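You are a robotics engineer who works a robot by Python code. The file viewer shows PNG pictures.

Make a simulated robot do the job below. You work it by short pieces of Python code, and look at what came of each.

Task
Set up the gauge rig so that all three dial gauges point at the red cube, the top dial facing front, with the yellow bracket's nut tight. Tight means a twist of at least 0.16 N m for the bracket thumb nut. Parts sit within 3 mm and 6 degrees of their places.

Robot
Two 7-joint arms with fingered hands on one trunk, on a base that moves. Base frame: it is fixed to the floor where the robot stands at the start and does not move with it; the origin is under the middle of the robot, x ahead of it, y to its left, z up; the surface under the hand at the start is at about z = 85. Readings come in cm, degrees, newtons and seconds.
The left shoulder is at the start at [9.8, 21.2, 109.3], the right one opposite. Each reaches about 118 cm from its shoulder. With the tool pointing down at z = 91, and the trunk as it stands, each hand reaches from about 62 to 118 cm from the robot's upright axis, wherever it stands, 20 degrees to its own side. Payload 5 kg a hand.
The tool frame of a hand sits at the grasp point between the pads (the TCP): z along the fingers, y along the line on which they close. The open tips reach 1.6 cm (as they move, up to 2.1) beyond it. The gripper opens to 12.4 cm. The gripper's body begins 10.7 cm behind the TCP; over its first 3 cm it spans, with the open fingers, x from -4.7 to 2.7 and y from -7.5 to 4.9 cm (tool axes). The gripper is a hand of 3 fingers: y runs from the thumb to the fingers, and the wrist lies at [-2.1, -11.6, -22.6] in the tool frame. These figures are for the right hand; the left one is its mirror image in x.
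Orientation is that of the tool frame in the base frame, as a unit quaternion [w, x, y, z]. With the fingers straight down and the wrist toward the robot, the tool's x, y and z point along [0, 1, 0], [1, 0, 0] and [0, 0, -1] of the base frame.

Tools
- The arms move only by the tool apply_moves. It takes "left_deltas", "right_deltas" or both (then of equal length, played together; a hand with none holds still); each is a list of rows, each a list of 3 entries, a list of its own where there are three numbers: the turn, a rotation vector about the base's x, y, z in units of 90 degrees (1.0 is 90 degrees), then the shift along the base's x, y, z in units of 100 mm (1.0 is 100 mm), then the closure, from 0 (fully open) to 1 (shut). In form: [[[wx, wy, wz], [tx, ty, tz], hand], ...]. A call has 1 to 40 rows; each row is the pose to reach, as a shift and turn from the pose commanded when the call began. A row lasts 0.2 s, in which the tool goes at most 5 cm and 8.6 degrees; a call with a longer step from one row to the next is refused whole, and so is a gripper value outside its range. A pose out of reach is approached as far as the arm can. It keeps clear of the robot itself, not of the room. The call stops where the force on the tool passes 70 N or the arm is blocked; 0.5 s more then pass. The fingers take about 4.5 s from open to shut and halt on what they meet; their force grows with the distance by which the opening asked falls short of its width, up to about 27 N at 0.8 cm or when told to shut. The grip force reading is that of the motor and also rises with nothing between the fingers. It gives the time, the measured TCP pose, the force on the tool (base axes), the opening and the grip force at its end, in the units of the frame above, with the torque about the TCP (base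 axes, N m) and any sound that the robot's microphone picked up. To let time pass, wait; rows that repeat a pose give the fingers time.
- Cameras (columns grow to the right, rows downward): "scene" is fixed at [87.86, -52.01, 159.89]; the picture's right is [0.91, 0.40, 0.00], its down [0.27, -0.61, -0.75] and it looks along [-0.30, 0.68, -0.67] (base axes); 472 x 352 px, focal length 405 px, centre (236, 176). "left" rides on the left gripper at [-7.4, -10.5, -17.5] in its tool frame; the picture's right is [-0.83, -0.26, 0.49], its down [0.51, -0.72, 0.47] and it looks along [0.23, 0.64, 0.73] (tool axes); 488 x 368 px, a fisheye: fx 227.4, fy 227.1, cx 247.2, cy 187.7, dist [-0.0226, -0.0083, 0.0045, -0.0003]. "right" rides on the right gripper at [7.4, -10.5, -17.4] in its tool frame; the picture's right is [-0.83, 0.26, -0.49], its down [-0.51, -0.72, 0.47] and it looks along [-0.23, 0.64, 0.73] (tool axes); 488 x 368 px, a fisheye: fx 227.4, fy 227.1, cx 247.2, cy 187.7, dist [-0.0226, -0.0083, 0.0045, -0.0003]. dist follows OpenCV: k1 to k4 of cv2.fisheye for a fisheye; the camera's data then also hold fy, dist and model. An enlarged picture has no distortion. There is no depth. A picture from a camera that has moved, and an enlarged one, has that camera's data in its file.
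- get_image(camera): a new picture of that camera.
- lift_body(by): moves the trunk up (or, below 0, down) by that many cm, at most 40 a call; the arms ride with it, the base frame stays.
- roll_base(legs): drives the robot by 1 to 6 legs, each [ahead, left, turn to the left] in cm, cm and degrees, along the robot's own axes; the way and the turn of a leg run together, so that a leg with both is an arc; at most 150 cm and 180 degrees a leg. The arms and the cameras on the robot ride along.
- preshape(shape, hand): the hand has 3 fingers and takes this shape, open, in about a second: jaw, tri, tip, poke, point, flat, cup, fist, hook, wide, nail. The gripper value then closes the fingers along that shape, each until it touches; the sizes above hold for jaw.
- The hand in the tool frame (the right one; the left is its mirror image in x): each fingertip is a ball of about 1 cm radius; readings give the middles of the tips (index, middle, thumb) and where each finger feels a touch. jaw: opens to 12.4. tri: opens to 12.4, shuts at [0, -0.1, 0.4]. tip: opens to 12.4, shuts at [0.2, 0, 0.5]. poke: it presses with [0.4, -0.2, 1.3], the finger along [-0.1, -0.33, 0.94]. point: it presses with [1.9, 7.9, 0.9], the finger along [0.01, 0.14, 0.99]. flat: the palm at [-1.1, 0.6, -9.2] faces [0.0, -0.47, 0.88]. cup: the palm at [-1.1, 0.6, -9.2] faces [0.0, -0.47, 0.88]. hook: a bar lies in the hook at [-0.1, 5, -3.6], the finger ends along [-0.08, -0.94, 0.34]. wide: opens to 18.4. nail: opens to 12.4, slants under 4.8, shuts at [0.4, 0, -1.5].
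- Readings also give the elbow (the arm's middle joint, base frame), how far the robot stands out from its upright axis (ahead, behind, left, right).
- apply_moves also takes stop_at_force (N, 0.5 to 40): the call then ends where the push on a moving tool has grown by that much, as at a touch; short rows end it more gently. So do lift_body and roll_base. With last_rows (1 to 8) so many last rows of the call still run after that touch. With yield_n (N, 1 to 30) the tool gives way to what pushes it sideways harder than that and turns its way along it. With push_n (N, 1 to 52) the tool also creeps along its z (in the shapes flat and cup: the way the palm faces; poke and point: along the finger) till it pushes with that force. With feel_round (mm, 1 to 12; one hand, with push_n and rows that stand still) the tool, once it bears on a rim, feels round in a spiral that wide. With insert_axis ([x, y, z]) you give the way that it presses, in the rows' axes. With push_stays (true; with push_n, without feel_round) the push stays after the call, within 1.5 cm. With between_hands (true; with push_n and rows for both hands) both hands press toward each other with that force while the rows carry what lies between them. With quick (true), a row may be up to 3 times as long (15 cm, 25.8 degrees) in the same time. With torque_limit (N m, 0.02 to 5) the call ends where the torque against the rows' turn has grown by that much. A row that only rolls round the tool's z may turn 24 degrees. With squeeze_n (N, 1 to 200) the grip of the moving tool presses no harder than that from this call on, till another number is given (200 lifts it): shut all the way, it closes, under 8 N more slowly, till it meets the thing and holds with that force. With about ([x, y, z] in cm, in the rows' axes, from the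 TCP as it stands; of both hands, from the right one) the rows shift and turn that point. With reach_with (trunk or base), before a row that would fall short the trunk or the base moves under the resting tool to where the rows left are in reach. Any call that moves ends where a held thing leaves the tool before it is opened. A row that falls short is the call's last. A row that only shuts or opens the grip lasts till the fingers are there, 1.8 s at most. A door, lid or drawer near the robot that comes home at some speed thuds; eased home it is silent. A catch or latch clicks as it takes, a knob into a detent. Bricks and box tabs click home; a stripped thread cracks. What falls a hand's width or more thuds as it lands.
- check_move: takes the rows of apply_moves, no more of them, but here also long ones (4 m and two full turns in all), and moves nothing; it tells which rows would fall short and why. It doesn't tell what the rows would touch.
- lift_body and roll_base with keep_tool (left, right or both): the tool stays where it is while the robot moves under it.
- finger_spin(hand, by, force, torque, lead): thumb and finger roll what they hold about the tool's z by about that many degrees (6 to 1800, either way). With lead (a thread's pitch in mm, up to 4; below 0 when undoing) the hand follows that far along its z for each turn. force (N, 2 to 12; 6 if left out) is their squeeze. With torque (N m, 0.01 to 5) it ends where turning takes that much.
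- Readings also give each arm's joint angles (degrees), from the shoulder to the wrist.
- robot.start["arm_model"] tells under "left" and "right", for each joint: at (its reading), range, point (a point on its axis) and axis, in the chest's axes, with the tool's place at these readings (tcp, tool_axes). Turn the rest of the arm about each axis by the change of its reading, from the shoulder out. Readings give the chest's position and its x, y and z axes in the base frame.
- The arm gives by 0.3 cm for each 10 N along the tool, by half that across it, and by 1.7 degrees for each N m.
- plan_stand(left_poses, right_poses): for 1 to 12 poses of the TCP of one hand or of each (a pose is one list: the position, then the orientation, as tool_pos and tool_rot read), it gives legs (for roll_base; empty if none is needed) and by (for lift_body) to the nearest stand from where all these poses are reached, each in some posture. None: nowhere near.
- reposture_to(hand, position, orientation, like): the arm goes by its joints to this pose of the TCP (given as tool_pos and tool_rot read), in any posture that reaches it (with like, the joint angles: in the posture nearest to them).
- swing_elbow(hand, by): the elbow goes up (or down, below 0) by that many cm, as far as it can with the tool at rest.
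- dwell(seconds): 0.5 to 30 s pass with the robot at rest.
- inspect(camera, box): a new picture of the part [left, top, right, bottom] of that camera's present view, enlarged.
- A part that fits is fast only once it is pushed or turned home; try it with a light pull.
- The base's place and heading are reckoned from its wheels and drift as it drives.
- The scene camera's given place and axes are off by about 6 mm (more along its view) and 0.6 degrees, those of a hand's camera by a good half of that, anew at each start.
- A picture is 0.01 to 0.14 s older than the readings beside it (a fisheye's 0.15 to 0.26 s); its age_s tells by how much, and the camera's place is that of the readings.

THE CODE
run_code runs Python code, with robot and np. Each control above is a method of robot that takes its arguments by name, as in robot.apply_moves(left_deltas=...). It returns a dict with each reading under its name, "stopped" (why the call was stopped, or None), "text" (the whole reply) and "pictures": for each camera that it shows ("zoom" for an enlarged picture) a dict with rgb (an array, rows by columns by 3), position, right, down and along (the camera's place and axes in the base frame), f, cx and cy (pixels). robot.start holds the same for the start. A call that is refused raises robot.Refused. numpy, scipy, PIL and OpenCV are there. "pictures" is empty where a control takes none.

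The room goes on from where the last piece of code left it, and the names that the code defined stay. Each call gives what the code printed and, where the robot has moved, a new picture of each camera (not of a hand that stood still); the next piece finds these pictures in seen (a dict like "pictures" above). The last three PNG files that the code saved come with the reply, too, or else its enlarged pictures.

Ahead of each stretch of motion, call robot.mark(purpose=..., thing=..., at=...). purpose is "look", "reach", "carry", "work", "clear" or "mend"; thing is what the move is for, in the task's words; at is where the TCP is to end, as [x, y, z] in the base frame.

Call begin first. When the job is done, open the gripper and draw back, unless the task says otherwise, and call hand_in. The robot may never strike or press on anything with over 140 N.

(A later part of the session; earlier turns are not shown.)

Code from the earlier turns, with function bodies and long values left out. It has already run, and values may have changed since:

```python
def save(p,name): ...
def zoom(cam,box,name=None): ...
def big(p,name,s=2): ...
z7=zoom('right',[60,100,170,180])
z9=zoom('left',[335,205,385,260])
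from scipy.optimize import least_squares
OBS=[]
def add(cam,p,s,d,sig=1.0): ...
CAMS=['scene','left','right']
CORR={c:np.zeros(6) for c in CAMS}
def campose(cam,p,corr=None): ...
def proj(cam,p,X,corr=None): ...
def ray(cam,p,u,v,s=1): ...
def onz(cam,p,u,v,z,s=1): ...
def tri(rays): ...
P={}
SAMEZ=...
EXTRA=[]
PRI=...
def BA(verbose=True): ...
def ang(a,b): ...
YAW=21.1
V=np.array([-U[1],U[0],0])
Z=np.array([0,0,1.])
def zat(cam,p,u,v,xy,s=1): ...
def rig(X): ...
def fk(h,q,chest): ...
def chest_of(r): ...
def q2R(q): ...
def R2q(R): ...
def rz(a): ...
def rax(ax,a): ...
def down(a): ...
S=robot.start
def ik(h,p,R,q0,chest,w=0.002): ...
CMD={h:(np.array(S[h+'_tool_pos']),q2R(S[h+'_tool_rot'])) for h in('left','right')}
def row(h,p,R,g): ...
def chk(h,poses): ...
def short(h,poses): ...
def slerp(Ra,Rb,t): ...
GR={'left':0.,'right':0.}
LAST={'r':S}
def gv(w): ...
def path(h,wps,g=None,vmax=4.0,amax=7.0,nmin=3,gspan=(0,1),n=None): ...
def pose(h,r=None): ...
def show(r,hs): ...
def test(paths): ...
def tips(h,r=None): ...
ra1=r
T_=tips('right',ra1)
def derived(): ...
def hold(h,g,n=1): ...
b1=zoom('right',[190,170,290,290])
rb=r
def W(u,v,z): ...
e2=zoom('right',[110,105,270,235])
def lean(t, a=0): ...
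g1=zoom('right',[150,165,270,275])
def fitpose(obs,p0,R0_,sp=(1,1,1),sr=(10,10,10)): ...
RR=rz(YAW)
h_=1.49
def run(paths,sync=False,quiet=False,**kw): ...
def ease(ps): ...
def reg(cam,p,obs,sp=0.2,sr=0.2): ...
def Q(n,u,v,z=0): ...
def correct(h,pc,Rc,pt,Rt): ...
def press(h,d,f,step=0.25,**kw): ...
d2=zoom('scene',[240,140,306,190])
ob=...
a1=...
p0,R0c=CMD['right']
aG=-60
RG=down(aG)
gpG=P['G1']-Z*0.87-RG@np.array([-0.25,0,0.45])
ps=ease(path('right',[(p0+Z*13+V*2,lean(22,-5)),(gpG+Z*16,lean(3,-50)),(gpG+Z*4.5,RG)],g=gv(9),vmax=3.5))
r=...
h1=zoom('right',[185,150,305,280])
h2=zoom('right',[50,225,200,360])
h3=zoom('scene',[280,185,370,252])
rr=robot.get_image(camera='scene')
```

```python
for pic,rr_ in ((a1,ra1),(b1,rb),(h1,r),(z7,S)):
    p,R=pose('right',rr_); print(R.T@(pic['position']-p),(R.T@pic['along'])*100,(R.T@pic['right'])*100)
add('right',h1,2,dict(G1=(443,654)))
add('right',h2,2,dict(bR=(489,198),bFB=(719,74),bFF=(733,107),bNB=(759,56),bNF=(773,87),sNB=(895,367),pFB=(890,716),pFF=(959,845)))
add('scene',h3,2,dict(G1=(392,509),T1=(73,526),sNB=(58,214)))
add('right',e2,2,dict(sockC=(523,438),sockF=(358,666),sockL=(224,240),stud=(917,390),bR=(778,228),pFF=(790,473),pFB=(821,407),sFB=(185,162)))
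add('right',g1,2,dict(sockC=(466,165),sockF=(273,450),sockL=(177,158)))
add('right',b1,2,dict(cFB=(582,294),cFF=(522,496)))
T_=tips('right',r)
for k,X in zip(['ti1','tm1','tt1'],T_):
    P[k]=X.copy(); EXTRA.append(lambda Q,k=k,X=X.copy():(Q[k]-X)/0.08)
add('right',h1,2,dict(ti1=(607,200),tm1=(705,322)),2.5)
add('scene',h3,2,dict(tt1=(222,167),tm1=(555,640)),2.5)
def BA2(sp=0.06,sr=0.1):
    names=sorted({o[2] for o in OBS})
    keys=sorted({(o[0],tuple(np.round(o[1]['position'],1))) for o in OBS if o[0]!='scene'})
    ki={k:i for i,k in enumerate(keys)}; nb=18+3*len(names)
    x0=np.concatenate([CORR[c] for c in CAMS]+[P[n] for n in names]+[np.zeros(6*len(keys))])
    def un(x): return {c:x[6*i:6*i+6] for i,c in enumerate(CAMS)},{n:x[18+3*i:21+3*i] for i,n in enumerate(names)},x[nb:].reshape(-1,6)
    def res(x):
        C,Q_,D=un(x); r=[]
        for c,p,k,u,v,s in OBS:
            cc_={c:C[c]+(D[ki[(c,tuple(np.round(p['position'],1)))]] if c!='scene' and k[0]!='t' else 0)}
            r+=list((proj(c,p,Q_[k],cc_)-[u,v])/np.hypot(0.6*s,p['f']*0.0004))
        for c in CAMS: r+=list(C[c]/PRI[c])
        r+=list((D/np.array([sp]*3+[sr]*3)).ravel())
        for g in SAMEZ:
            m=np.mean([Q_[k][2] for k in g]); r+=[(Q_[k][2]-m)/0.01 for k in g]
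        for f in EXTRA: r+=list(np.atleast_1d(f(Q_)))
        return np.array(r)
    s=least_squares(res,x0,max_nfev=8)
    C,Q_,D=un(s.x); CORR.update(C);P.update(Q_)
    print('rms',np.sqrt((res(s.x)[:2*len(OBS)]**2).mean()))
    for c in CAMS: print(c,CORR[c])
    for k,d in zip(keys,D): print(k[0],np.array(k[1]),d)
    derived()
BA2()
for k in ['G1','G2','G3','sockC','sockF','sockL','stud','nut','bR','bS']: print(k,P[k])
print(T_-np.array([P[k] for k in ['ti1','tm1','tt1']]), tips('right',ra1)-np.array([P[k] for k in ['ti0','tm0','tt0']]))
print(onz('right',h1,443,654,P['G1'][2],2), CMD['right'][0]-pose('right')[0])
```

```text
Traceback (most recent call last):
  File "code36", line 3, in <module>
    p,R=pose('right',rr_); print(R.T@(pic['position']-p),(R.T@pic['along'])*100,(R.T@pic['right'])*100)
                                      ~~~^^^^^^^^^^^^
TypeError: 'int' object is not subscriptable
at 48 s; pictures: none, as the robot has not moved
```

```python
a1=[o[1] for o in OBS if o[0]=='right' and o[2]=='ti0'][0]
for pic,rr_ in ((a1,ra1),(b1,rb),(h1,r),(z7,S)):
    p,R=pose('right',rr_); print(R.T@(pic['position']-p),(R.T@pic['along'])*100,(R.T@pic['right'])*100)
add('right',h1,2,dict(G1=(443,654)))
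add('right',h2,2,dict(bR=(489,198),bFB=(719,74),bFF=(733,107),bNB=(759,56),bNF=(773,87),sNB=(895,367),pFB=(890,716),pFF=(959,845)))
add('scene',h3,2,dict(G1=(392,509),T1=(73,526),sNB=(58,214)))
add('right',e2,2,dict(sockC=(523,438),sockF=(358,666),sockL=(224,240),stud=(917,390),bR=(778,228),pFF=(790,473),pFB=(821,407),sFB=(185,162)))
add('right',g1,2,dict(sockC=(466,165),sockF=(273,450),sockL=(177,158)))
add('right',b1,2,dict(cFB=(582,294),cFF=(522,496)))
T_=tips('right',r)
for k,X in zip(['ti1','tm1','tt1'],T_):
    P[k]=X.copy(); EXTRA.append(lambda Q,k=k,X=X.copy():(Q[k]-X)/0.08)
add('right',h1,2,dict(ti1=(607,200),tm1=(705,322)),2.5)
add('scene',h3,2,dict(tt1=(222,167),tm1=(555,640)),2.5)
def BA2(sp=0.06,sr=0.1):
    names=sorted({o[2] for o in OBS})
    keys=sorted({(o[0],tuple(np.round(o[1]['position'],1))) for o in OBS if o[0]!='scene'})
    ki={k:i for i,k in enumerate(keys)}; nb=18+3*len(names)
    x0=np.concatenate([CORR[c] for c in CAMS]+[P[n] for n in names]+[np.zeros(6*len(keys))])
    def un(x): return {c:x[6*i:6*i+6] for i,c in enumerate(CAMS)},{n:x[18+3*i:21+3*i] for i,n in enumerate(names)},x[nb:].reshape(-1,6)
    def res(x):
        C,Q_,D=un(x); r=[]
        for c,p,k,u,v,s in OBS:
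            cc_={c:C[c]+(D[ki[(c,tuple(np.round(p['position'],1)))]] if c!='scene' and k[0]!='t' else 0)}
            r+=list((proj(c,p,Q_[k],cc_)-[u,v])/np.hypot(0.6*s,p['f']*0.0004))
        for c in CAMS: r+=list(C[c]/PRI[c])
        r+=list((D/np.array([sp]*3+[sr]*3)).ravel())
        for g in SAMEZ:
            m=np.mean([Q_[k][2] for k in g]); r+=[(Q_[k][2]-m)/0.01 for k in g]
        for f in EXTRA: r+=list(np.atleast_1d(f(Q_)))
        return np.array(r)
    s=least_squares(res,x0,max_nfev=5)
    C,Q_,D=un(s.x); CORR.update(C);P.update(Q_)
    print('rms',np.sqrt((res(s.x)[:2*len(OBS)]**2).mean()))
    for c in CAMS: print(c,CORR[c])
    for k,d in zip(keys,D): print(k[0],np.array(k[1]),d)
    derived()
BA2()
for k in ['G1','G2','G3','sockC','sockF','sockL','stud','nut','bR','bS']: print(k,P[k])
print(T_-np.array([P[k] for k in ['ti1','tm1','tt1']]), tips('right',ra1)-np.array([P[k] for k in ['ti0','tm0','tt0']]))
print(onz('right',h1,443,654,P['G1'][2],2), CMD['right'][0]-pose('right')[0])
```

```text
[  7.15 -10.47 -17.4 ] [-23.13  64.08  73.21] [-83.09  26.13 -49.12]
[  7.32 -10.44 -17.5 ] [-23.08  64.09  73.21] [-83.19  26.03 -49.01]
[  7.55 -10.41 -17.55] [-23.16  63.95  73.31] [-82.9   26.46 -49.27]
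[  7.04 -10.53 -17.31] [-23.19  64.04  73.22] [-83.12  26.05 -49.11]
rms 0.44435532589446025
scene [ 0.18 -0.02  0.15 -0.07  0.27 -0.05]
left [-0.15 -0.49 -0.33  0.04 -0.17  0.04]
right [-0.28  0.18 -0.17 -0.18 -0.3  -0.17]
left [ 65.7  30.8 136.3] [-0.01 -0.03 -0.01  0.01 -0.03  0.01]
right [ 46.5  16.3 113.1] [-0.02 -0.07  0.04  0.09  0.02 -0.03]
right [ 50.    6.3 106.5] [ 0.02 -0.03  0.01  0.02  0.03  0.02]
right [ 50.1   6.  111.9] [ 0.02 -0.02 -0.01 -0.03  0.02 -0.01]
right [ 52.5  -3.2 109. ] [-0.06  0.04 -0.04 -0.05 -0.11  0.  ]
right [ 54.9 -20.1 131.7] [-0.03 -0.03 -0.03  0.05 -0.08  0.03]
right [ 77.8  22.8 110.6] [ 0.07  0.11  0.02 -0.1   0.08 -0.03]
G1 [81.22 10.08 89.32]
G2 [84.44  1.68 89.32]
G3 [87.64 -6.67 89.32]
sockC [64.36 26.02 88.09]
sockF [56.55 23.01 88.7 ]
sockL [61.35 33.84 88.69]
stud [66.95 19.31 96.79]
nut [49.36 13.16 86.94]
bR [80.7  29.13 86.48]
bS [82.64 22.21 86.48]
[[-0.08 -0.09  0.04]
 [-0.05 -0.08  0.09]
 [-0.02 -0.01 -0.01]] [[-0.03  0.04 -0.04]
 [-0.07  0.12 -0.05]
 [-0.03  0.05  0.05]]
[81.41 10.16 89.32] [ 0.08 -0.01  0.15]
at 48 s; pictures: none, as the robot has not moved
```

```python
MOUNT={}
for h,pic in (('right',z7),('left',z9)):
    p,R=pose(h,S); MOUNT[h]={'position':np.array([7.4 if h=='right' else -7.4,-10.5,-17.4]),**{k:R.T@pic[k] for k in('right','down','along')}}
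def retool(h,pic,p,R):
    pic.setdefault('orig',{k:np.array(pic[k]) for k in MOUNT[h]})
    for k,v in MOUNT[h].items(): pic[k]=R@v+(p if k=='position' else 0)
    return pic
poses={(54.9,-20.1):pose('right',S),(50.1,6.0):pose('right',ra1),(50.0,6.3):pose('right',rb),(46.5,16.3):(np.array([58.99,13.12,95.73]),q2R([0,0.567,0.823,-0.002])),(52.5,-3.2):(np.array([58.8,8.86,92.27]),q2R([-0.352,0.507,0.752,0.233])),(77.8,22.8):pose('right',r),(65.7,30.8):pose('left',S)}
for o in OBS:
    if o[0]!='scene' and 'orig' not in o[1]:
        retool(o[0],o[1],*poses[tuple(float(x) for x in np.round(o[1]['position'][:2],1))])
BA2()
for k in ['G1','G2','G3','sockC','sockF','sockL','stud','nut','bR','bS']: print(k,P[k])
print(T_-np.array([P[k] for k in ['ti1','tm1','tt1']]), tips('right',ra1)-np.array([P[k] for k in ['ti0','tm0','tt0']]))
print(onz('right',h1,443,654,P['G1'][2],2))
```

```text
rms 0.4863849219306891
scene [ 0.23 -0.04  0.51 -0.04  0.25  0.09]
left [-0.13 -0.35 -0.26  0.02 -0.07  0.09]
right [-0.2   0.12 -0.14 -0.28 -0.25 -0.26]
left [ 65.8  30.7 136.3] [-0.01 -0.02 -0.01  0.   -0.01  0.01]
right [ 46.6  16.4 113.1] [-0.08 -0.03  0.03  0.04 -0.02  0.  ]
right [ 49.9   6.4 106.4] [ 0.01 -0.09  0.02  0.09  0.03  0.02]
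right [ 50.    6.2 111.9] [ 0.09  0.03  0.02 -0.06  0.06  0.03]
right [ 52.4  -3.  109.2] [ 0.02  0.03 -0.02 -0.01  0.01  0.01]
right [ 54.9 -19.7 131.7] [-0.03  0.02  0.01 -0.06 -0.04 -0.04]
right [ 77.6  22.8 110.5] [ 0.04  0.07 -0.06 -0.08 -0.   -0.06]
G1 [81.1  10.08 89.37]
G2 [84.31  1.71 89.37]
G3 [87.49 -6.61 89.37]
sockC [64.34 25.98 88.17]
sockF [56.57 23.   88.79]
sockL [61.36 33.76 88.78]
stud [66.93 19.31 96.84]
nut [49.37 13.2  87.05]
bR [80.62 29.05 86.53]
bS [82.54 22.16 86.53]
[[ 0.07 -0.01  0.05]
 [ 0.1  -0.05  0.06]
 [ 0.02 -0.02 -0.02]] [[-0.01 -0.07 -0.05]
 [-0.05  0.01 -0.06]
 [-0.02  0.    0.01]]
[81.24 10.09 89.37]
at 48 s; pictures: none, as the robot has not moved
```

```python
def hz(h,box,name=None):
    p=retool(h,zoom(h,box),*pose(h))
    if name: big(p,name)
    return p
aG=-48; RG=down(aG)
G=np.array([81.2,10.1,89.33])
gpG=G-Z*0.87-RG@np.array([-0.25,0,0.45])+np.array([0.05,0,0.1])
ps=ease(path('right',[(gpG+Z*3,RG),(gpG,RG)],g=gv(7.2),vmax=1.5,gspan=(0,0.85)))
print(len(ps),test({'right':ps}))
r=run({'right':ps})
h4=hz('right',[185,160,305,290],'h4.png')
h5=zoom('scene',[280,205,360,265]); big(h5,'h5.png')
print(proj('right',h4,G)*2)
```

```text
13 every row is in reach
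t 51.0 stopped: None
  right_tool_pos: [81.27, 10.46, 88.95]
  right_tool_rot: [0.001, 0.853, 0.521, 0.0]
  right_force: [1.0, 0.3, -0.9]
  right_ft_torque: [0.03, 0.01, 0.01]
  right_opening: 7.17
  right_gripper_force: 0.1
  right_fingertips: [[0.9, 4.53, 0.46], [-1.56, 4.66, 0.58], [-0.05, -4.58, 0.43]]
  right_touch: [-, [-2.12, 4.46, 1.61], -]
  right_joint angles: [135.7, 12.4, -100.1, 90.8, -116.1, 92.0, -74.0]
  right_elbow: [56.7, -27.91, 117.21]
  right joints allow a turn about the tool's z of: [280.0, -80.0]
  robot x, y, heading: [0.19, -0.09, 0.1]
  chest position: [8.04, 0.04, 110.69]
[587.7  494.08]
at 51 s; pictures: scene, right, h4.png, h5.png
```

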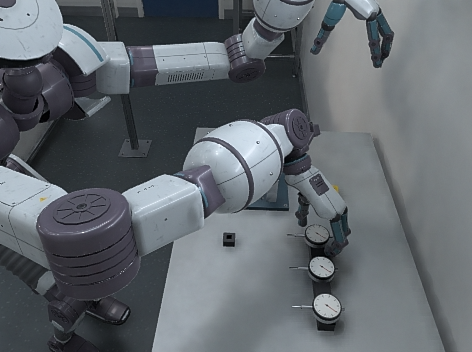

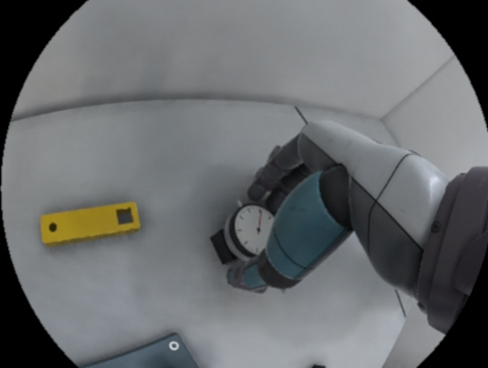

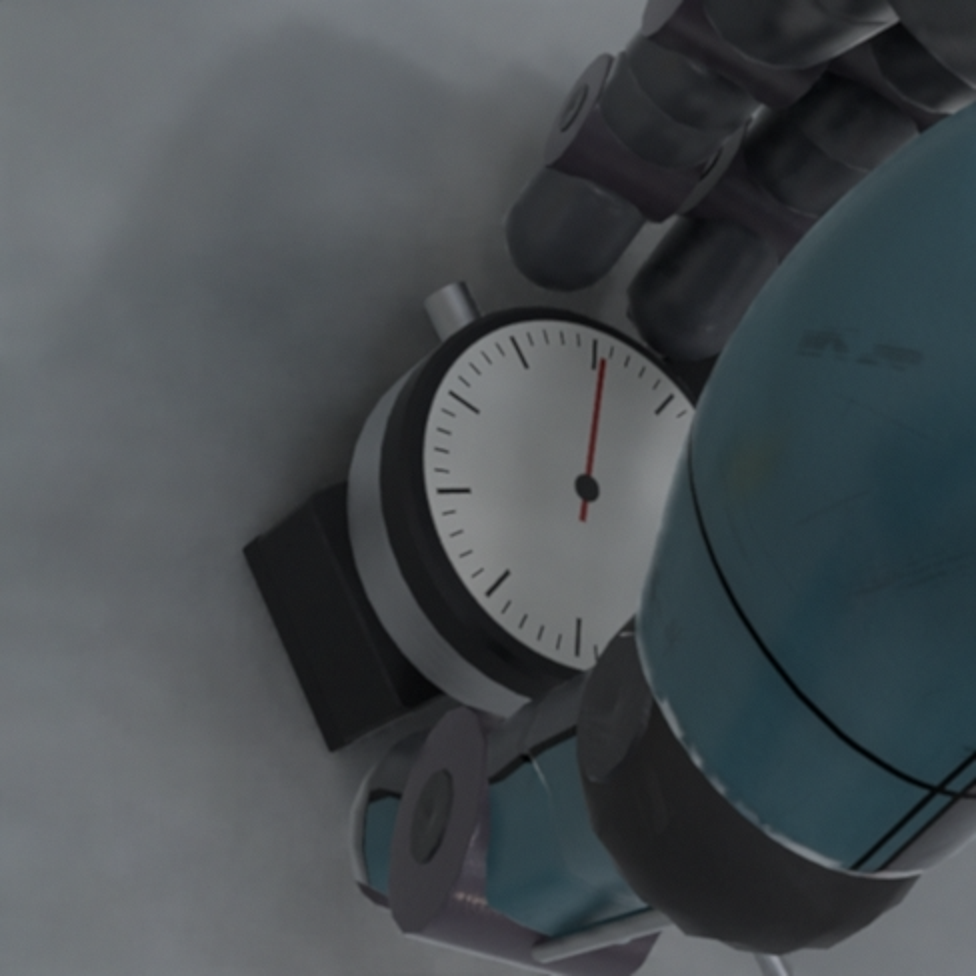

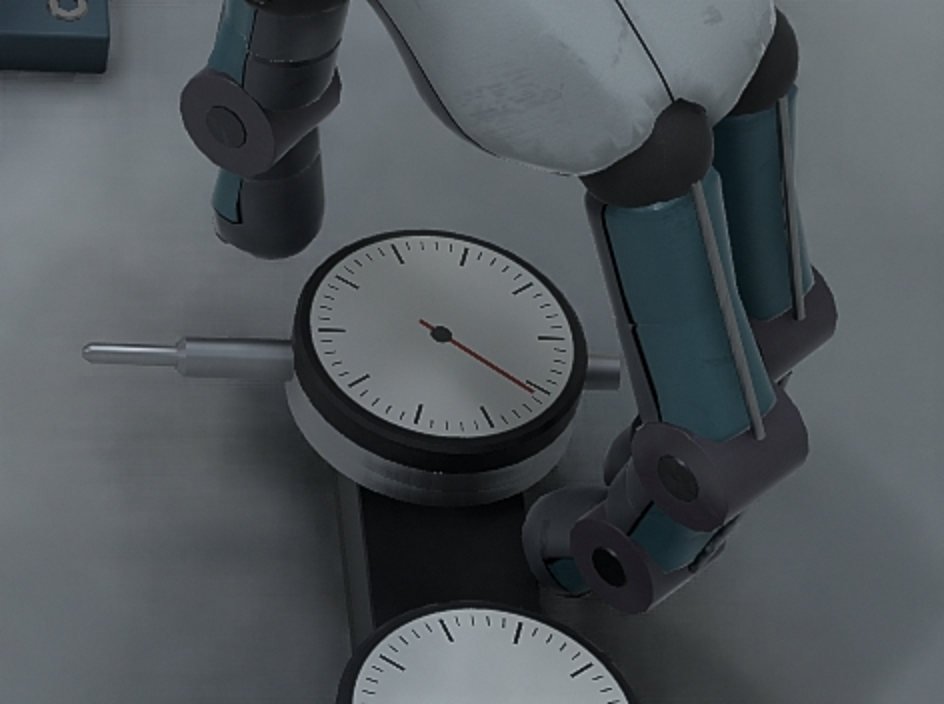

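```python
p0=CMD['right'][0]+Z*0.12
r=run({'right':[(p0,RG,gv(6.8)),(p0,RG,1.0),(p0,RG,1.0)]},squeeze_n=14)
h4=hz('right',[185,160,305,290],'h4.png')
h5=zoom('scene',[280,205,360,265]); big(h5,'h5.png')
print(proj('right',h4,G)*2); rG=r
```

```text
t 52.2 stopped: None
  right_tool_pos: [81.3, 10.43, 89.06]
  right_tool_rot: [0.001, 0.854, 0.521, 0.0]
  right_force: [0.1, 1.0, -0.4]
  right_mean force: [-0.14, 0.39, -0.09]
  right_ft_torque: [0.0, -0.04, 0.03]
  right_opening: 4.97
  right_gripper_force: 13.7
  right_fingertips: [[0.85, 3.51, 0.55], [-1.52, 3.59, 0.53], [0.14, -3.3, 0.36]]
  right_touch: [[0.67, 2.82, 0.51], [-1.3, 2.81, 0.53], [-0.07, -2.61, 0.32]]
  right_joint angles: [135.7, 12.3, -100.1, 90.8, -116.1, 92.1, -74.0]
  right_elbow: [56.81, -27.93, 117.22]
  right joints allow a turn about the tool's z of: [280.0, -80.0]
  robot x, y, heading: [0.19, -0.09, 0.1]
  chest position: [8.03, 0.05, 110.7]
[581.98 498.73]
at 52 s; pictures: scene, right, h4.png, h5.png
```

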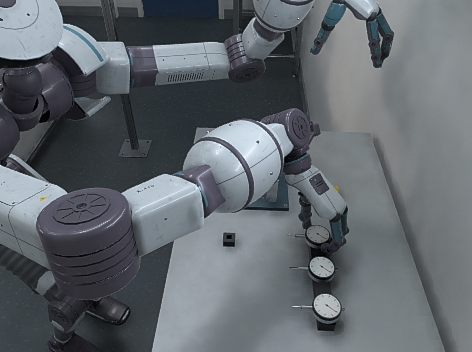

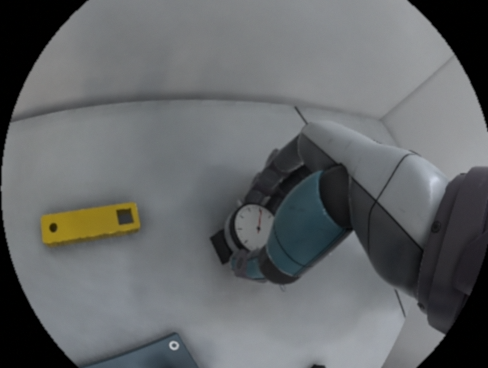

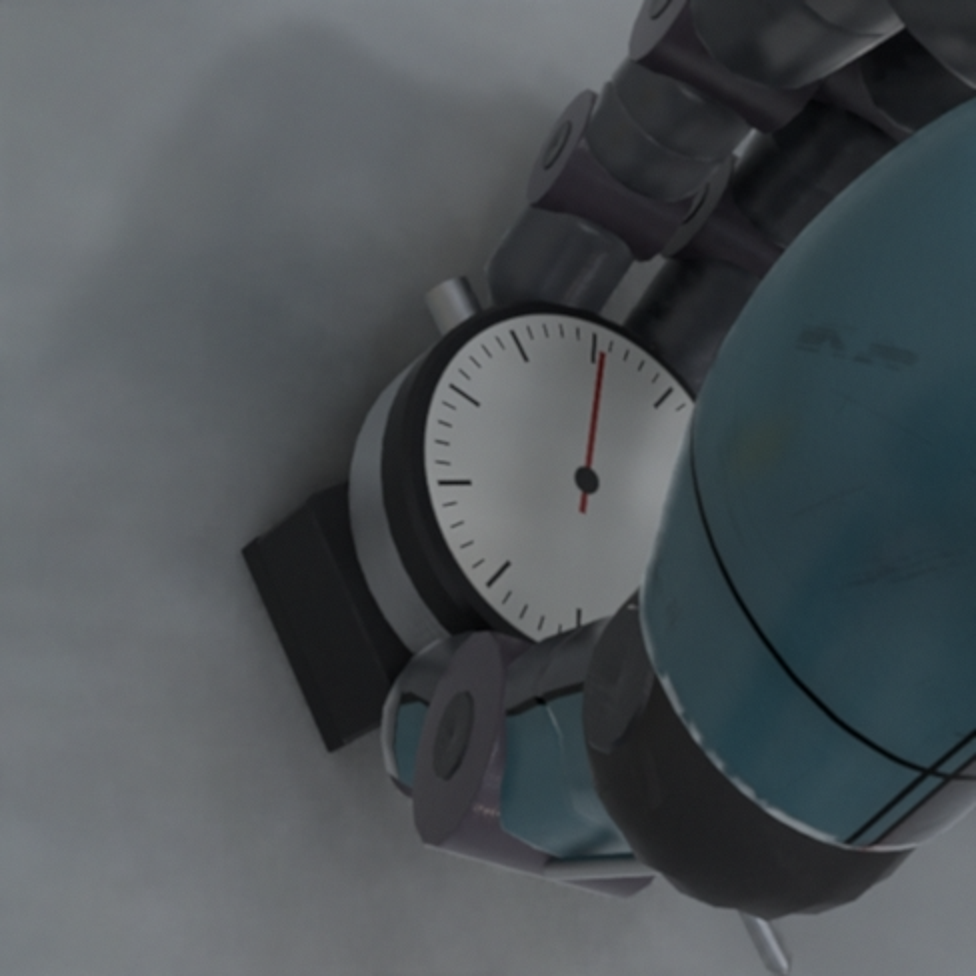

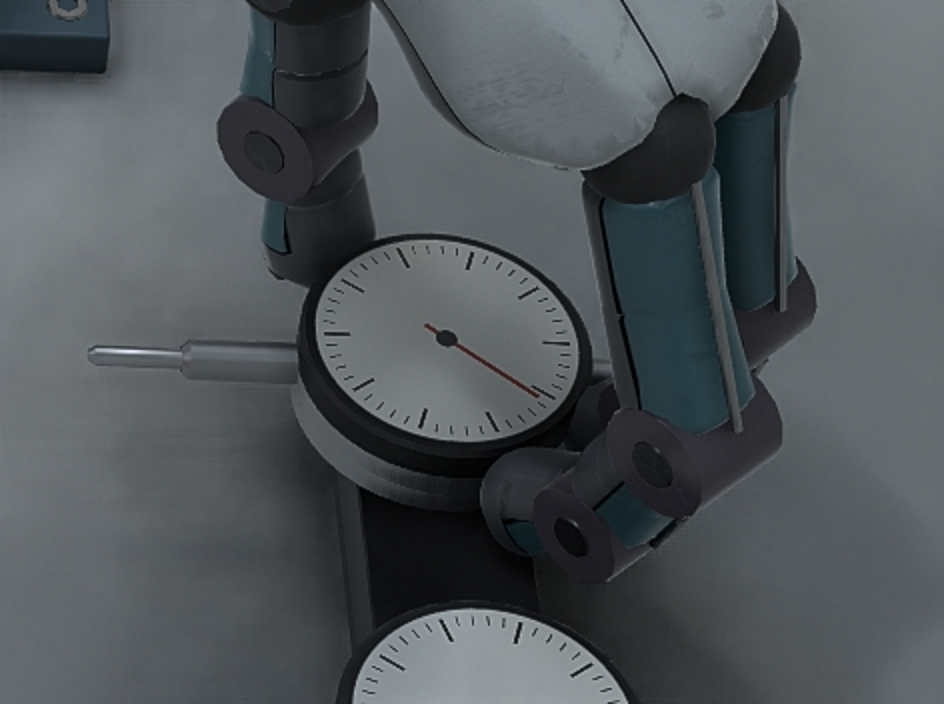

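```python
Gs=onz('scene',h5,446.5,338.5,89.33,2)
for uv in [(324,333),(570,343),(473,253),(400,250),(422,426),(497,429),(355,390),(537,288)]:
    X=rig(onz('scene',h5,*uv,89.27,2))-rig(Gs); print(np.hypot(*X[:2]).round(2),np.degrees(np.arctan2(X[1],X[0])).round(1),end='; ')
gt=np.array([-0.25,0.17,-0.3])
RL=down(aG+90)
seatL=P['sockL']+Z*2.0-RL@gt
robot.mark(purpose='carry',thing='dial gauge',at=list(seatL))
p0=CMD['right'][0]
up=[(p0+Z*d,RG,1.0) for d in (0.3,0.9,1.7,2.7)]
save_=CMD['right']; CMD['right']=(up[-1][0],RG)
ps=up+ease(path('right',[(p0+Z*7,down(aG+5)),(W(10.5,13,97),down(aG+60)),(seatL+Z*6,RL),(seatL+Z*2.3,RL)],vmax=2.6,amax=6))[1:]
CMD['right']=save_
print([rig(x[0]).round(1).tolist() for x in ps]); print(len(ps),test({'right':ps}))
r=run({'right':ps})
i1=hz('right',[185,170,315,310],'i1.png')
i2=zoom('scene',[238,125,308,177]); big(i2,'i2.png')
i3=zoom('left',[335,285,415,355]); big(i3,'i3.png')
```

```text
2.32 177.9; 2.36 1.1; 2.37 71.2; 2.35 106.1; 2.22 -107.8; 2.24 -71.1; 2.26 -145.1; 2.36 36.4; [[10.2, -13.6, 89.4], [10.2, -13.6, 90.0], [10.2, -13.6, 90.8], [10.2, -13.6, 91.8], [10.2, -12.5, 94.0], [10.3, -10.3, 95.2], [10.3, -8.5, 95.7], [10.3, -7.1, 96.0], [10.3, -5.4, 96.2], [10.3, -3.5, 96.4], [10.4, -1.1, 96.5], [10.4, 1.4, 96.6], [10.3, 3.8, 96.7], [10.0, 6.1, 96.8], [9.7, 8.0, 96.8], [9.2, 9.7, 96.8], [8.2, 11.9, 96.8], [6.7, 13.6, 96.8], [4.8, 14.4, 96.7], [3.1, 14.7, 96.5], [2.0, 15.0, 96.1], [0.5, 15.4, 95.1], [-0.2, 15.5, 93.6], [-0.3, 15.6, 93.0], [-0.3, 15.6, 92.8], [-0.3, 15.6, 92.8]]
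26 every row is in reach
t 57.5 stopped: None
  right_tool_pos: [60.99, 33.81, 92.77]
  right_tool_rot: [0.001, 0.234, 0.972, 0.0]
  right_force: [0.2, 0.0, -1.7]
  right_ft_torque: [-0.02, 0.02, 0.01]
  right_opening: 5.03
  right_gripper_force: 14.2
  right_fingertips: [[0.85, 3.38, 0.48], [-1.6, 3.64, 0.46], [-0.01, -3.42, 0.3]]
  right_touch: [[0.6, 2.77, 0.51], [-1.44, 2.79, 0.42], [-0.12, -2.63, 0.34]]
  right_joint angles: [131.8, 5.0, -89.3, 99.4, -105.3, 59.2, -142.6]
  right_elbow: [57.38, -21.95, 114.47]
  right joints allow a turn about the tool's z of: [120.0, -20.0]
  robot x, y, heading: [0.19, -0.09, 0.1]
  chest position: [8.18, 0.0, 110.65]
at 58 s; pictures: scene, right, i1.png, i2.png, i3.png
```

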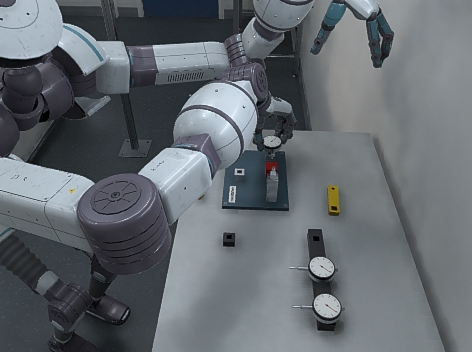

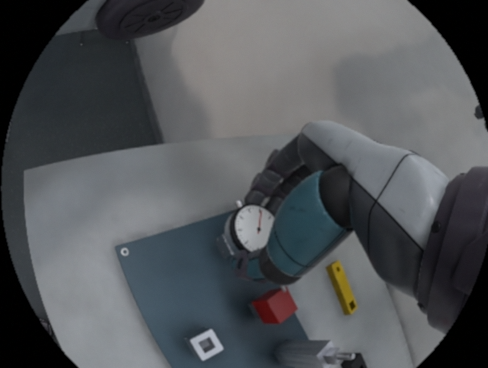

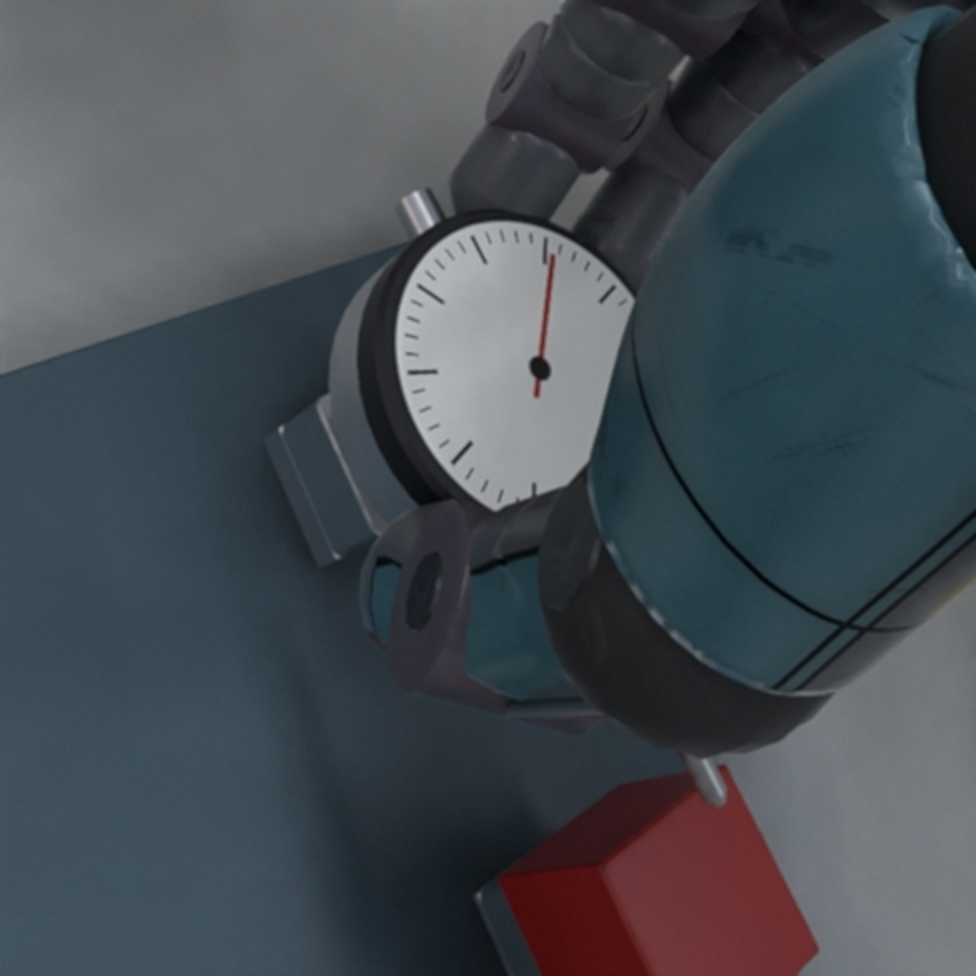

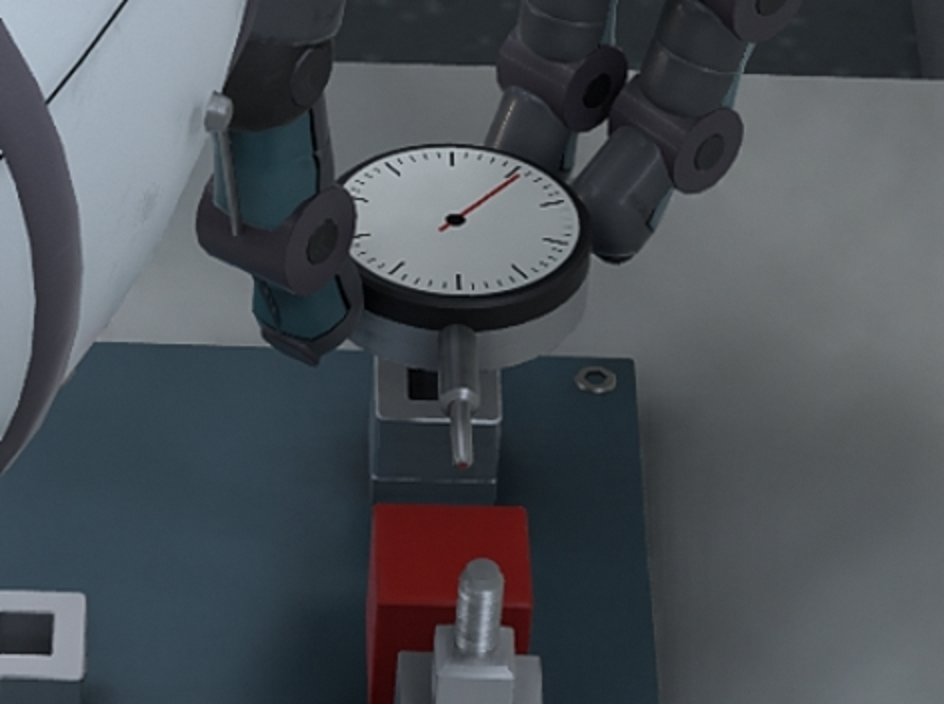

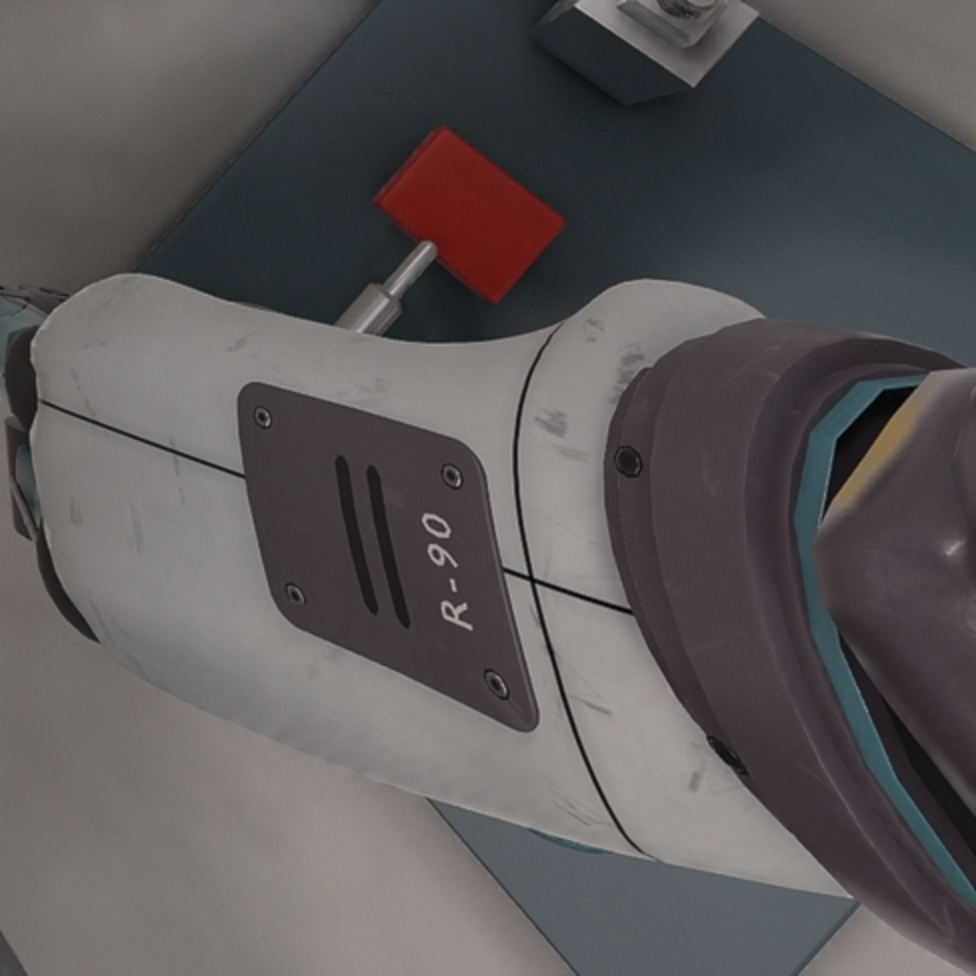

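```python
def tick(k,r=2.3): a=np.radians(36*k); return (r*np.cos(a),r*np.sin(a),-0.12)
TIPM=(-6.76,0,-0.87); CAPM=(3.53,0,-0.87)
def CB(u,v,z): return Q('sockC',u*h_,v*h_,(z+1)*h_)
i1r=reg('right',i1,[(CB(-1,1,1),(603,866)),(CB(1,1,1),(727,765)),(CB(1,-1,1),(820,950)),(CB(-1,1,-1),(497,876)),(Q('sockL',-1.3,1.3,-2.4),(264,440)),(Q('sockL',-1.3,-1.3,-2.4),(323,568))])
i3r=reg('left',i3,[(CB(1,-1,1),(446,127)),(CB(-1,-1,1),(569,222)),(CB(-1,1,1),(498,304)),(CB(1,1,1),(376,201))])
i2r=reg('scene',i2,[(P['stud'],(483,570)),(P['sFB'],(596,379)),(Q('sockL',-.64,-.64),(408,400)),(CB(-1,1,1),(373,504)),(CB(1,1,1),(527,508))])
ob=[('right',i1r,m,uv) for m,uv in [((0,0,0),(540,368)),(tick(0),(472,236)),(tick(-1),(545,238)),(tick(-2),(614,286)),(tick(1),(419,285)),(tick(2),(408,373)),(tick(3),(453,464)),(TIPM,(720,803)),(CAPM,(413,196))]]
ob+=[('scene',i2r,m,uv) for m,uv in [((0,0,0),(455,219)),(tick(0),(452,152)),(tick(1),(387,163)),(tick(-2),(562,201)),(tick(-3),(565,243)),(tick(-4),(526,277)),(tick(5),(459,289)),(tick(4),(391,274)),(TIPM,(462,465))]]
ob+=[('left',i3r,TIPM,(432,243))]
p,R=pose('right'); RgL=rz(YAW+90)
pg,Rg=fitpose(ob,p+R@gt,RgL,sp=(.3,.3,.3),sr=(2,2,2))
print(rig(pg)-rig(P['sockL']),'peg',rig(pg+Rg@[0,0,-3.3])-rig(P['sockL']),'tip',rig(pg+Rg@TIPM)-rig(CB(0,1,1)))
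```

```text
reg [-0.11 -0.12  0.12 -0.31 -0.12 -0.01] rms px 1.67
reg [ 0.08  0.04  0.01  0.02 -0.07 -0.06] rms px 1.2
reg [-0.03 -0.04 -0.05  0.04  0.01 -0.02] rms px 0.8
fit d [ 0.18 -0.12  0.04  0.06 -0.32  0.52] rms px 2.13
[ 0.09 -0.06  4.33] peg [ 0.11 -0.07  1.03] tip [0.18 0.02 1.1 ]
at 58 s; pictures: none, as the robot has not moved
```

```python
def insert(h,pn,Rn,ds,f,**kw):
    return run({h:[(pn-Z*d,Rn,GR[h]) for d in ds]},stop_at_force=f,**kw)
tg=P['sockL']+0.03*V; tg[2]=pg[2]
pn,Rn=correct('right',pg,Rg,tg,RgL)
r=insert('right',pn,Rn,[0.4,0.8,1.1,1.4,1.7,2.0,2.25,2.45,2.6],6)
i1=hz('right',[185,170,315,310],'i1.png')
i2=zoom('scene',[238,125,308,177]); big(i2,'i2.png')
print(proj('scene',i2,P['sockL']+Z*2.0)*2)
```

```text
t 59.6 stopped: None
  right_tool_pos: [60.89, 33.83, 90.25]
  right_tool_rot: [-0.003, 0.238, 0.971, -0.001]
  right_force: [-0.5, 2.2, 1.8]
  right_ft_torque: [0.04, -0.04, 0.02]
  right_opening: 4.96
  right_gripper_force: 14.0
  right_fingertips: [[0.87, 3.51, 0.51], [-1.61, 3.52, 0.45], [0.11, -3.43, 0.34]]
  right_touch: [[0.63, 2.8, 0.48], [-1.49, 2.8, 0.41], [-0.12, -2.57, 0.3]]
  right_joint angles: [130.2, 4.8, -90.7, 99.4, -107.2, 58.4, -141.4]
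  right_elbow: [57.5, -21.37, 113.45]
  right joints allow a turn about the tool's z of: [120.0, -20.0]
  robot x, y, heading: [0.19, -0.09, 0.1]
  chest position: [8.15, 0.0, 110.65]
[443.21 304.54]
at 60 s; pictures: scene, right, i1.png, i2.png
```

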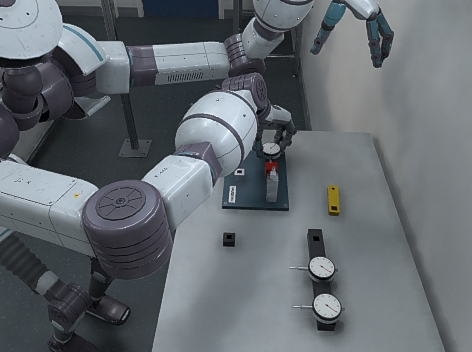

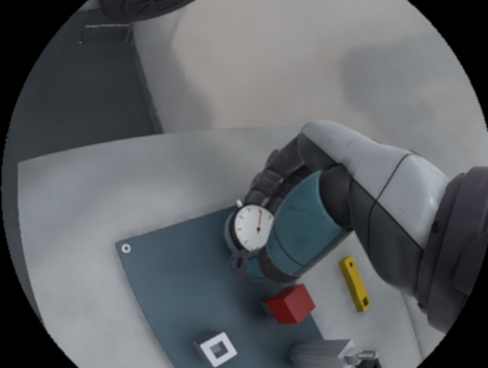

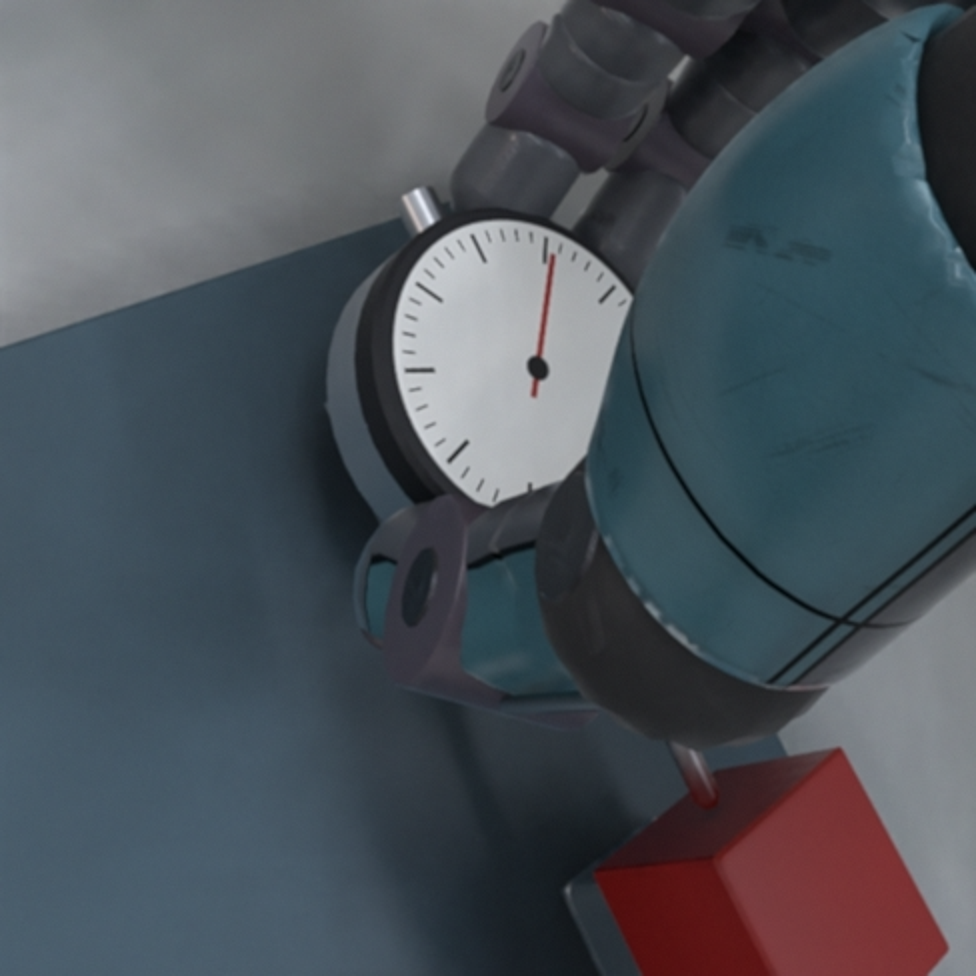

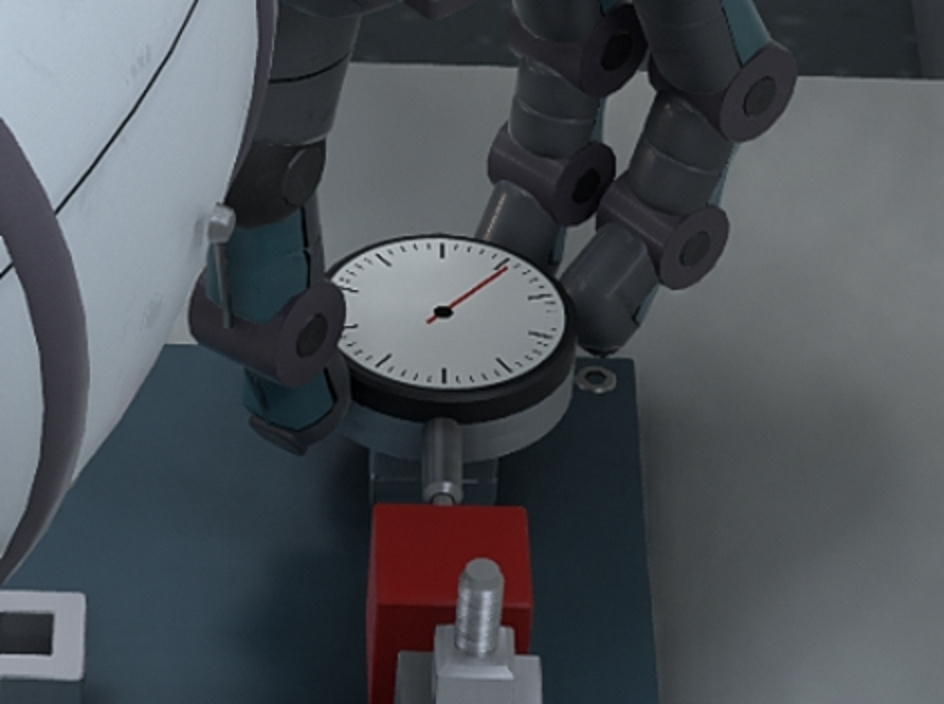

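```python
robot.mark(purpose='work',thing='dial gauge',at=list(CMD['right'][0]-Z*0.1))
r=press('right',0.2,5,step=0.1)
i2=zoom('scene',[238,125,308,177]); big(i2,'i2.png')
```

```text
t 60.9 stopped: stopped in row 2 (right hand): the force on the tool changed by as much as was asked; the commanded pose now lies on the row's line, as far along as the tool got
  right_tool_pos: [60.86, 33.83, 90.25]
  right_tool_rot: [-0.003, 0.238, 0.971, -0.001]
  right_force: [0.3, 0.4, 0.5]
  right_ft_torque: [0.01, 0.0, -0.01]
  right_opening: 4.97
  right_gripper_force: 13.8
  right_fingertips: [[0.87, 3.51, 0.51], [-1.65, 3.62, 0.41], [0.11, -3.43, 0.34]]
  right_touch: [[0.62, 2.84, 0.55], [-1.4, 2.8, 0.34], [-0.11, -2.61, 0.26]]
  right_joint angles: [130.2, 4.8, -90.6, 99.4, -107.3, 58.5, -141.4]
  right_elbow: [57.5, -21.37, 113.45]
  right joints allow a turn about the tool's z of: [120.0, -20.0]
  robot x, y, heading: [0.19, -0.09, 0.1]
  chest position: [8.16, 0.0, 110.65]
  stopped in row 2 (right hand): the force on the tool changed by as much as was asked; the commanded pose now lies on the row's line, as far along as the tool got
at 61 s; pictures: scene, i2.png
```

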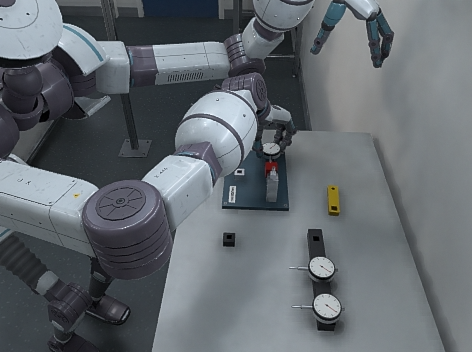

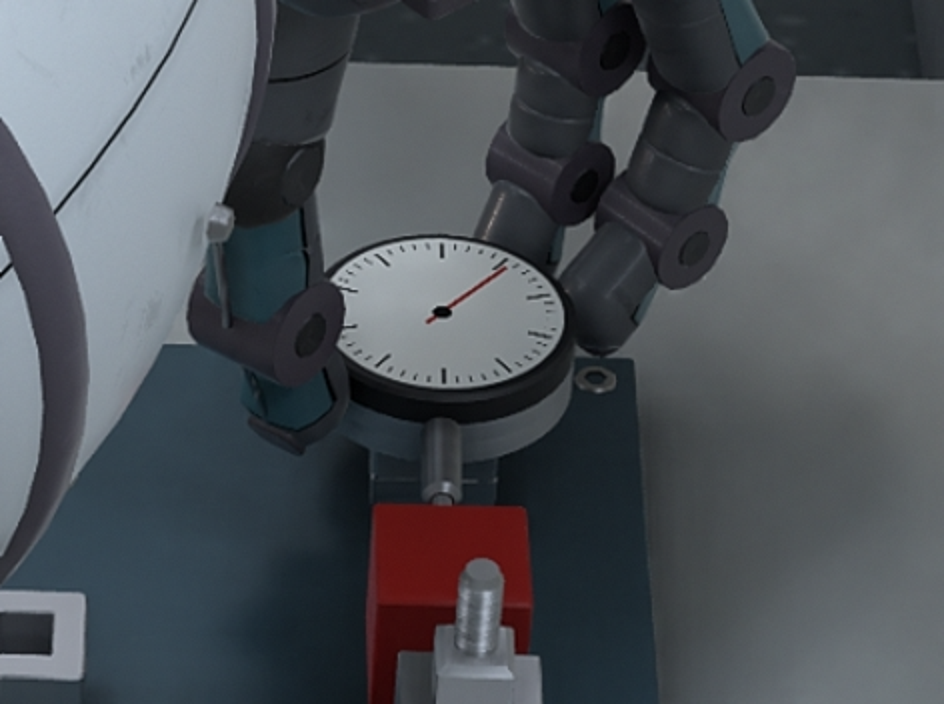

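```python
p0=CMD['right'][0]; R0c=CMD['right'][1]
aG=-132; RG=down(aG)
G=P['G2']+np.array([0.12,0,0]); G[2]=89.3
gpG=G-RG@np.array([-0.25,0.1,0]); gpG[2]=89.1
T=P['sockF']+Z*1.5
print(short('right',[(p0+Z*6,R0c),(W(10,0,98),down(-30)),(gpG+Z*8,down(-100)),(gpG+Z*4,RG),(gpG,RG),(gpG+Z*6,RG),(W(0,-18,96),down(-80)),(W(-10,-10,96),down(-20)),(T+Z*5,down(48)),(T,down(48))]))
robot.mark(purpose='clear',thing='dial gauge',at=list(p0+Z*6))
r=run({'right':hold('right',gv(7.3))},quiet=True); print(r['right_opening'])
ps=ease(path('right',[(p0+Z*8,down(38)),(W(11,11,99),down(-5)),(gpG+Z*10+V*2,down(-95)),(gpG+Z*3.5,RG)],vmax=3.5,amax=8))
print([rig(x[0]).round(1).tolist() for x in ps]); print(len(ps),test({'right':ps}))
```

```text
OK
7.27
[[-0.3, 15.6, 91.4], [-0.1, 15.5, 93.6], [1.3, 15.0, 96.7], [2.4, 14.5, 97.7], [3.7, 14.0, 98.3], [5.5, 13.2, 98.6], [7.3, 11.9, 98.8], [8.8, 9.6, 98.9], [9.6, 7.1, 98.9], [10.0, 5.3, 99.0], [10.3, 3.4, 99.0], [10.5, 1.2, 99.0], [10.6, -1.1, 99.0], [10.6, -3.7, 99.0], [10.6, -6.3, 99.0], [10.5, -8.7, 99.0], [10.5, -10.7, 98.8], [10.5, -12.5, 98.6], [10.4, -14.0, 98.3], [10.4, -15.4, 98.0], [10.3, -17.7, 97.3], [10.3, -19.8, 96.3], [10.3, -21.2, 95.2], [10.3, -22.2, 93.9], [10.3, -22.7, 93.1], [10.3, -22.8, 92.7], [10.3, -22.8, 92.6], [10.3, -22.8, 92.6]]
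28 every row is in reach
at 62 s; pictures: scene, right
```

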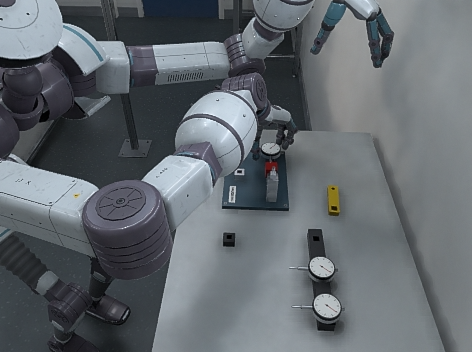

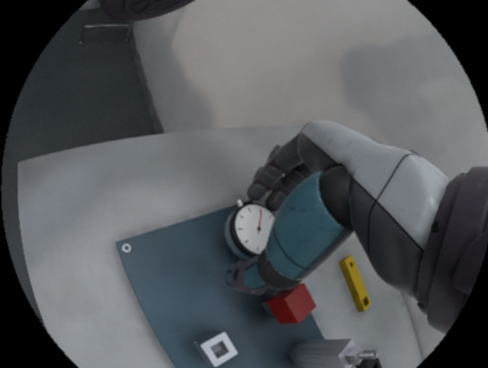

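```python
def clear_left(ps):
    T=tips('left'); T=np.vstack([T,T+Z*5,T+Z*10]); o=[]
    for m in ([7.4,-10.5,-17.4],[-2.1,-11.6,-22.6],[0,-3,-14]):
        o.append(min(np.linalg.norm(T-(p+R@m),axis=1).min() for p,R,g in ps).round(1))
    return o
ps=ease(path('right',[(p0+Z*6,down(40)),(W(10,10,95.5),down(10)),(gpG+Z*7+V*2,down(-80)),(gpG+Z*3.5,RG)],vmax=3.5,amax=8))
print([rig(x[0]).round(1).tolist() for x in ps]); print(len(ps),test({'right':ps}),clear_left(ps))
print('thumb to stud',min(np.linalg.norm((p+R@[0,-5.5,0]-P['stud'])[:2]) for p,R,g in ps))
```

```text
[[-0.3, 15.6, 91.4], [0.2, 15.3, 93.6], [1.9, 14.4, 95.4], [3.5, 13.5, 95.9], [6.0, 12.0, 95.8], [7.9, 9.2, 95.7], [8.9, 6.4, 95.7], [9.3, 4.7, 95.7], [9.6, 2.8, 95.7], [9.8, 0.7, 95.7], [10.0, -1.6, 95.7], [10.1, -4.0, 95.8], [10.1, -6.6, 95.8], [10.2, -8.9, 95.8], [10.2, -10.9, 95.8], [10.2, -12.6, 95.7], [10.2, -14.2, 95.6], [10.2, -15.5, 95.4], [10.2, -17.2, 95.2], [10.2, -18.8, 94.9], [10.2, -20.1, 94.5], [10.2, -21.1, 94.1], [10.2, -21.9, 93.6], [10.2, -22.4, 93.1], [10.3, -22.7, 92.8], [10.3, -22.8, 92.7], [10.3, -22.8, 92.6], [10.3, -22.8, 92.6]]
28 every row is in reach [np.float64(10.9), np.float64(16.9), np.float64(12.2)]
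thumb to stud 4.984196192100884
at 62 s; pictures: scene
```

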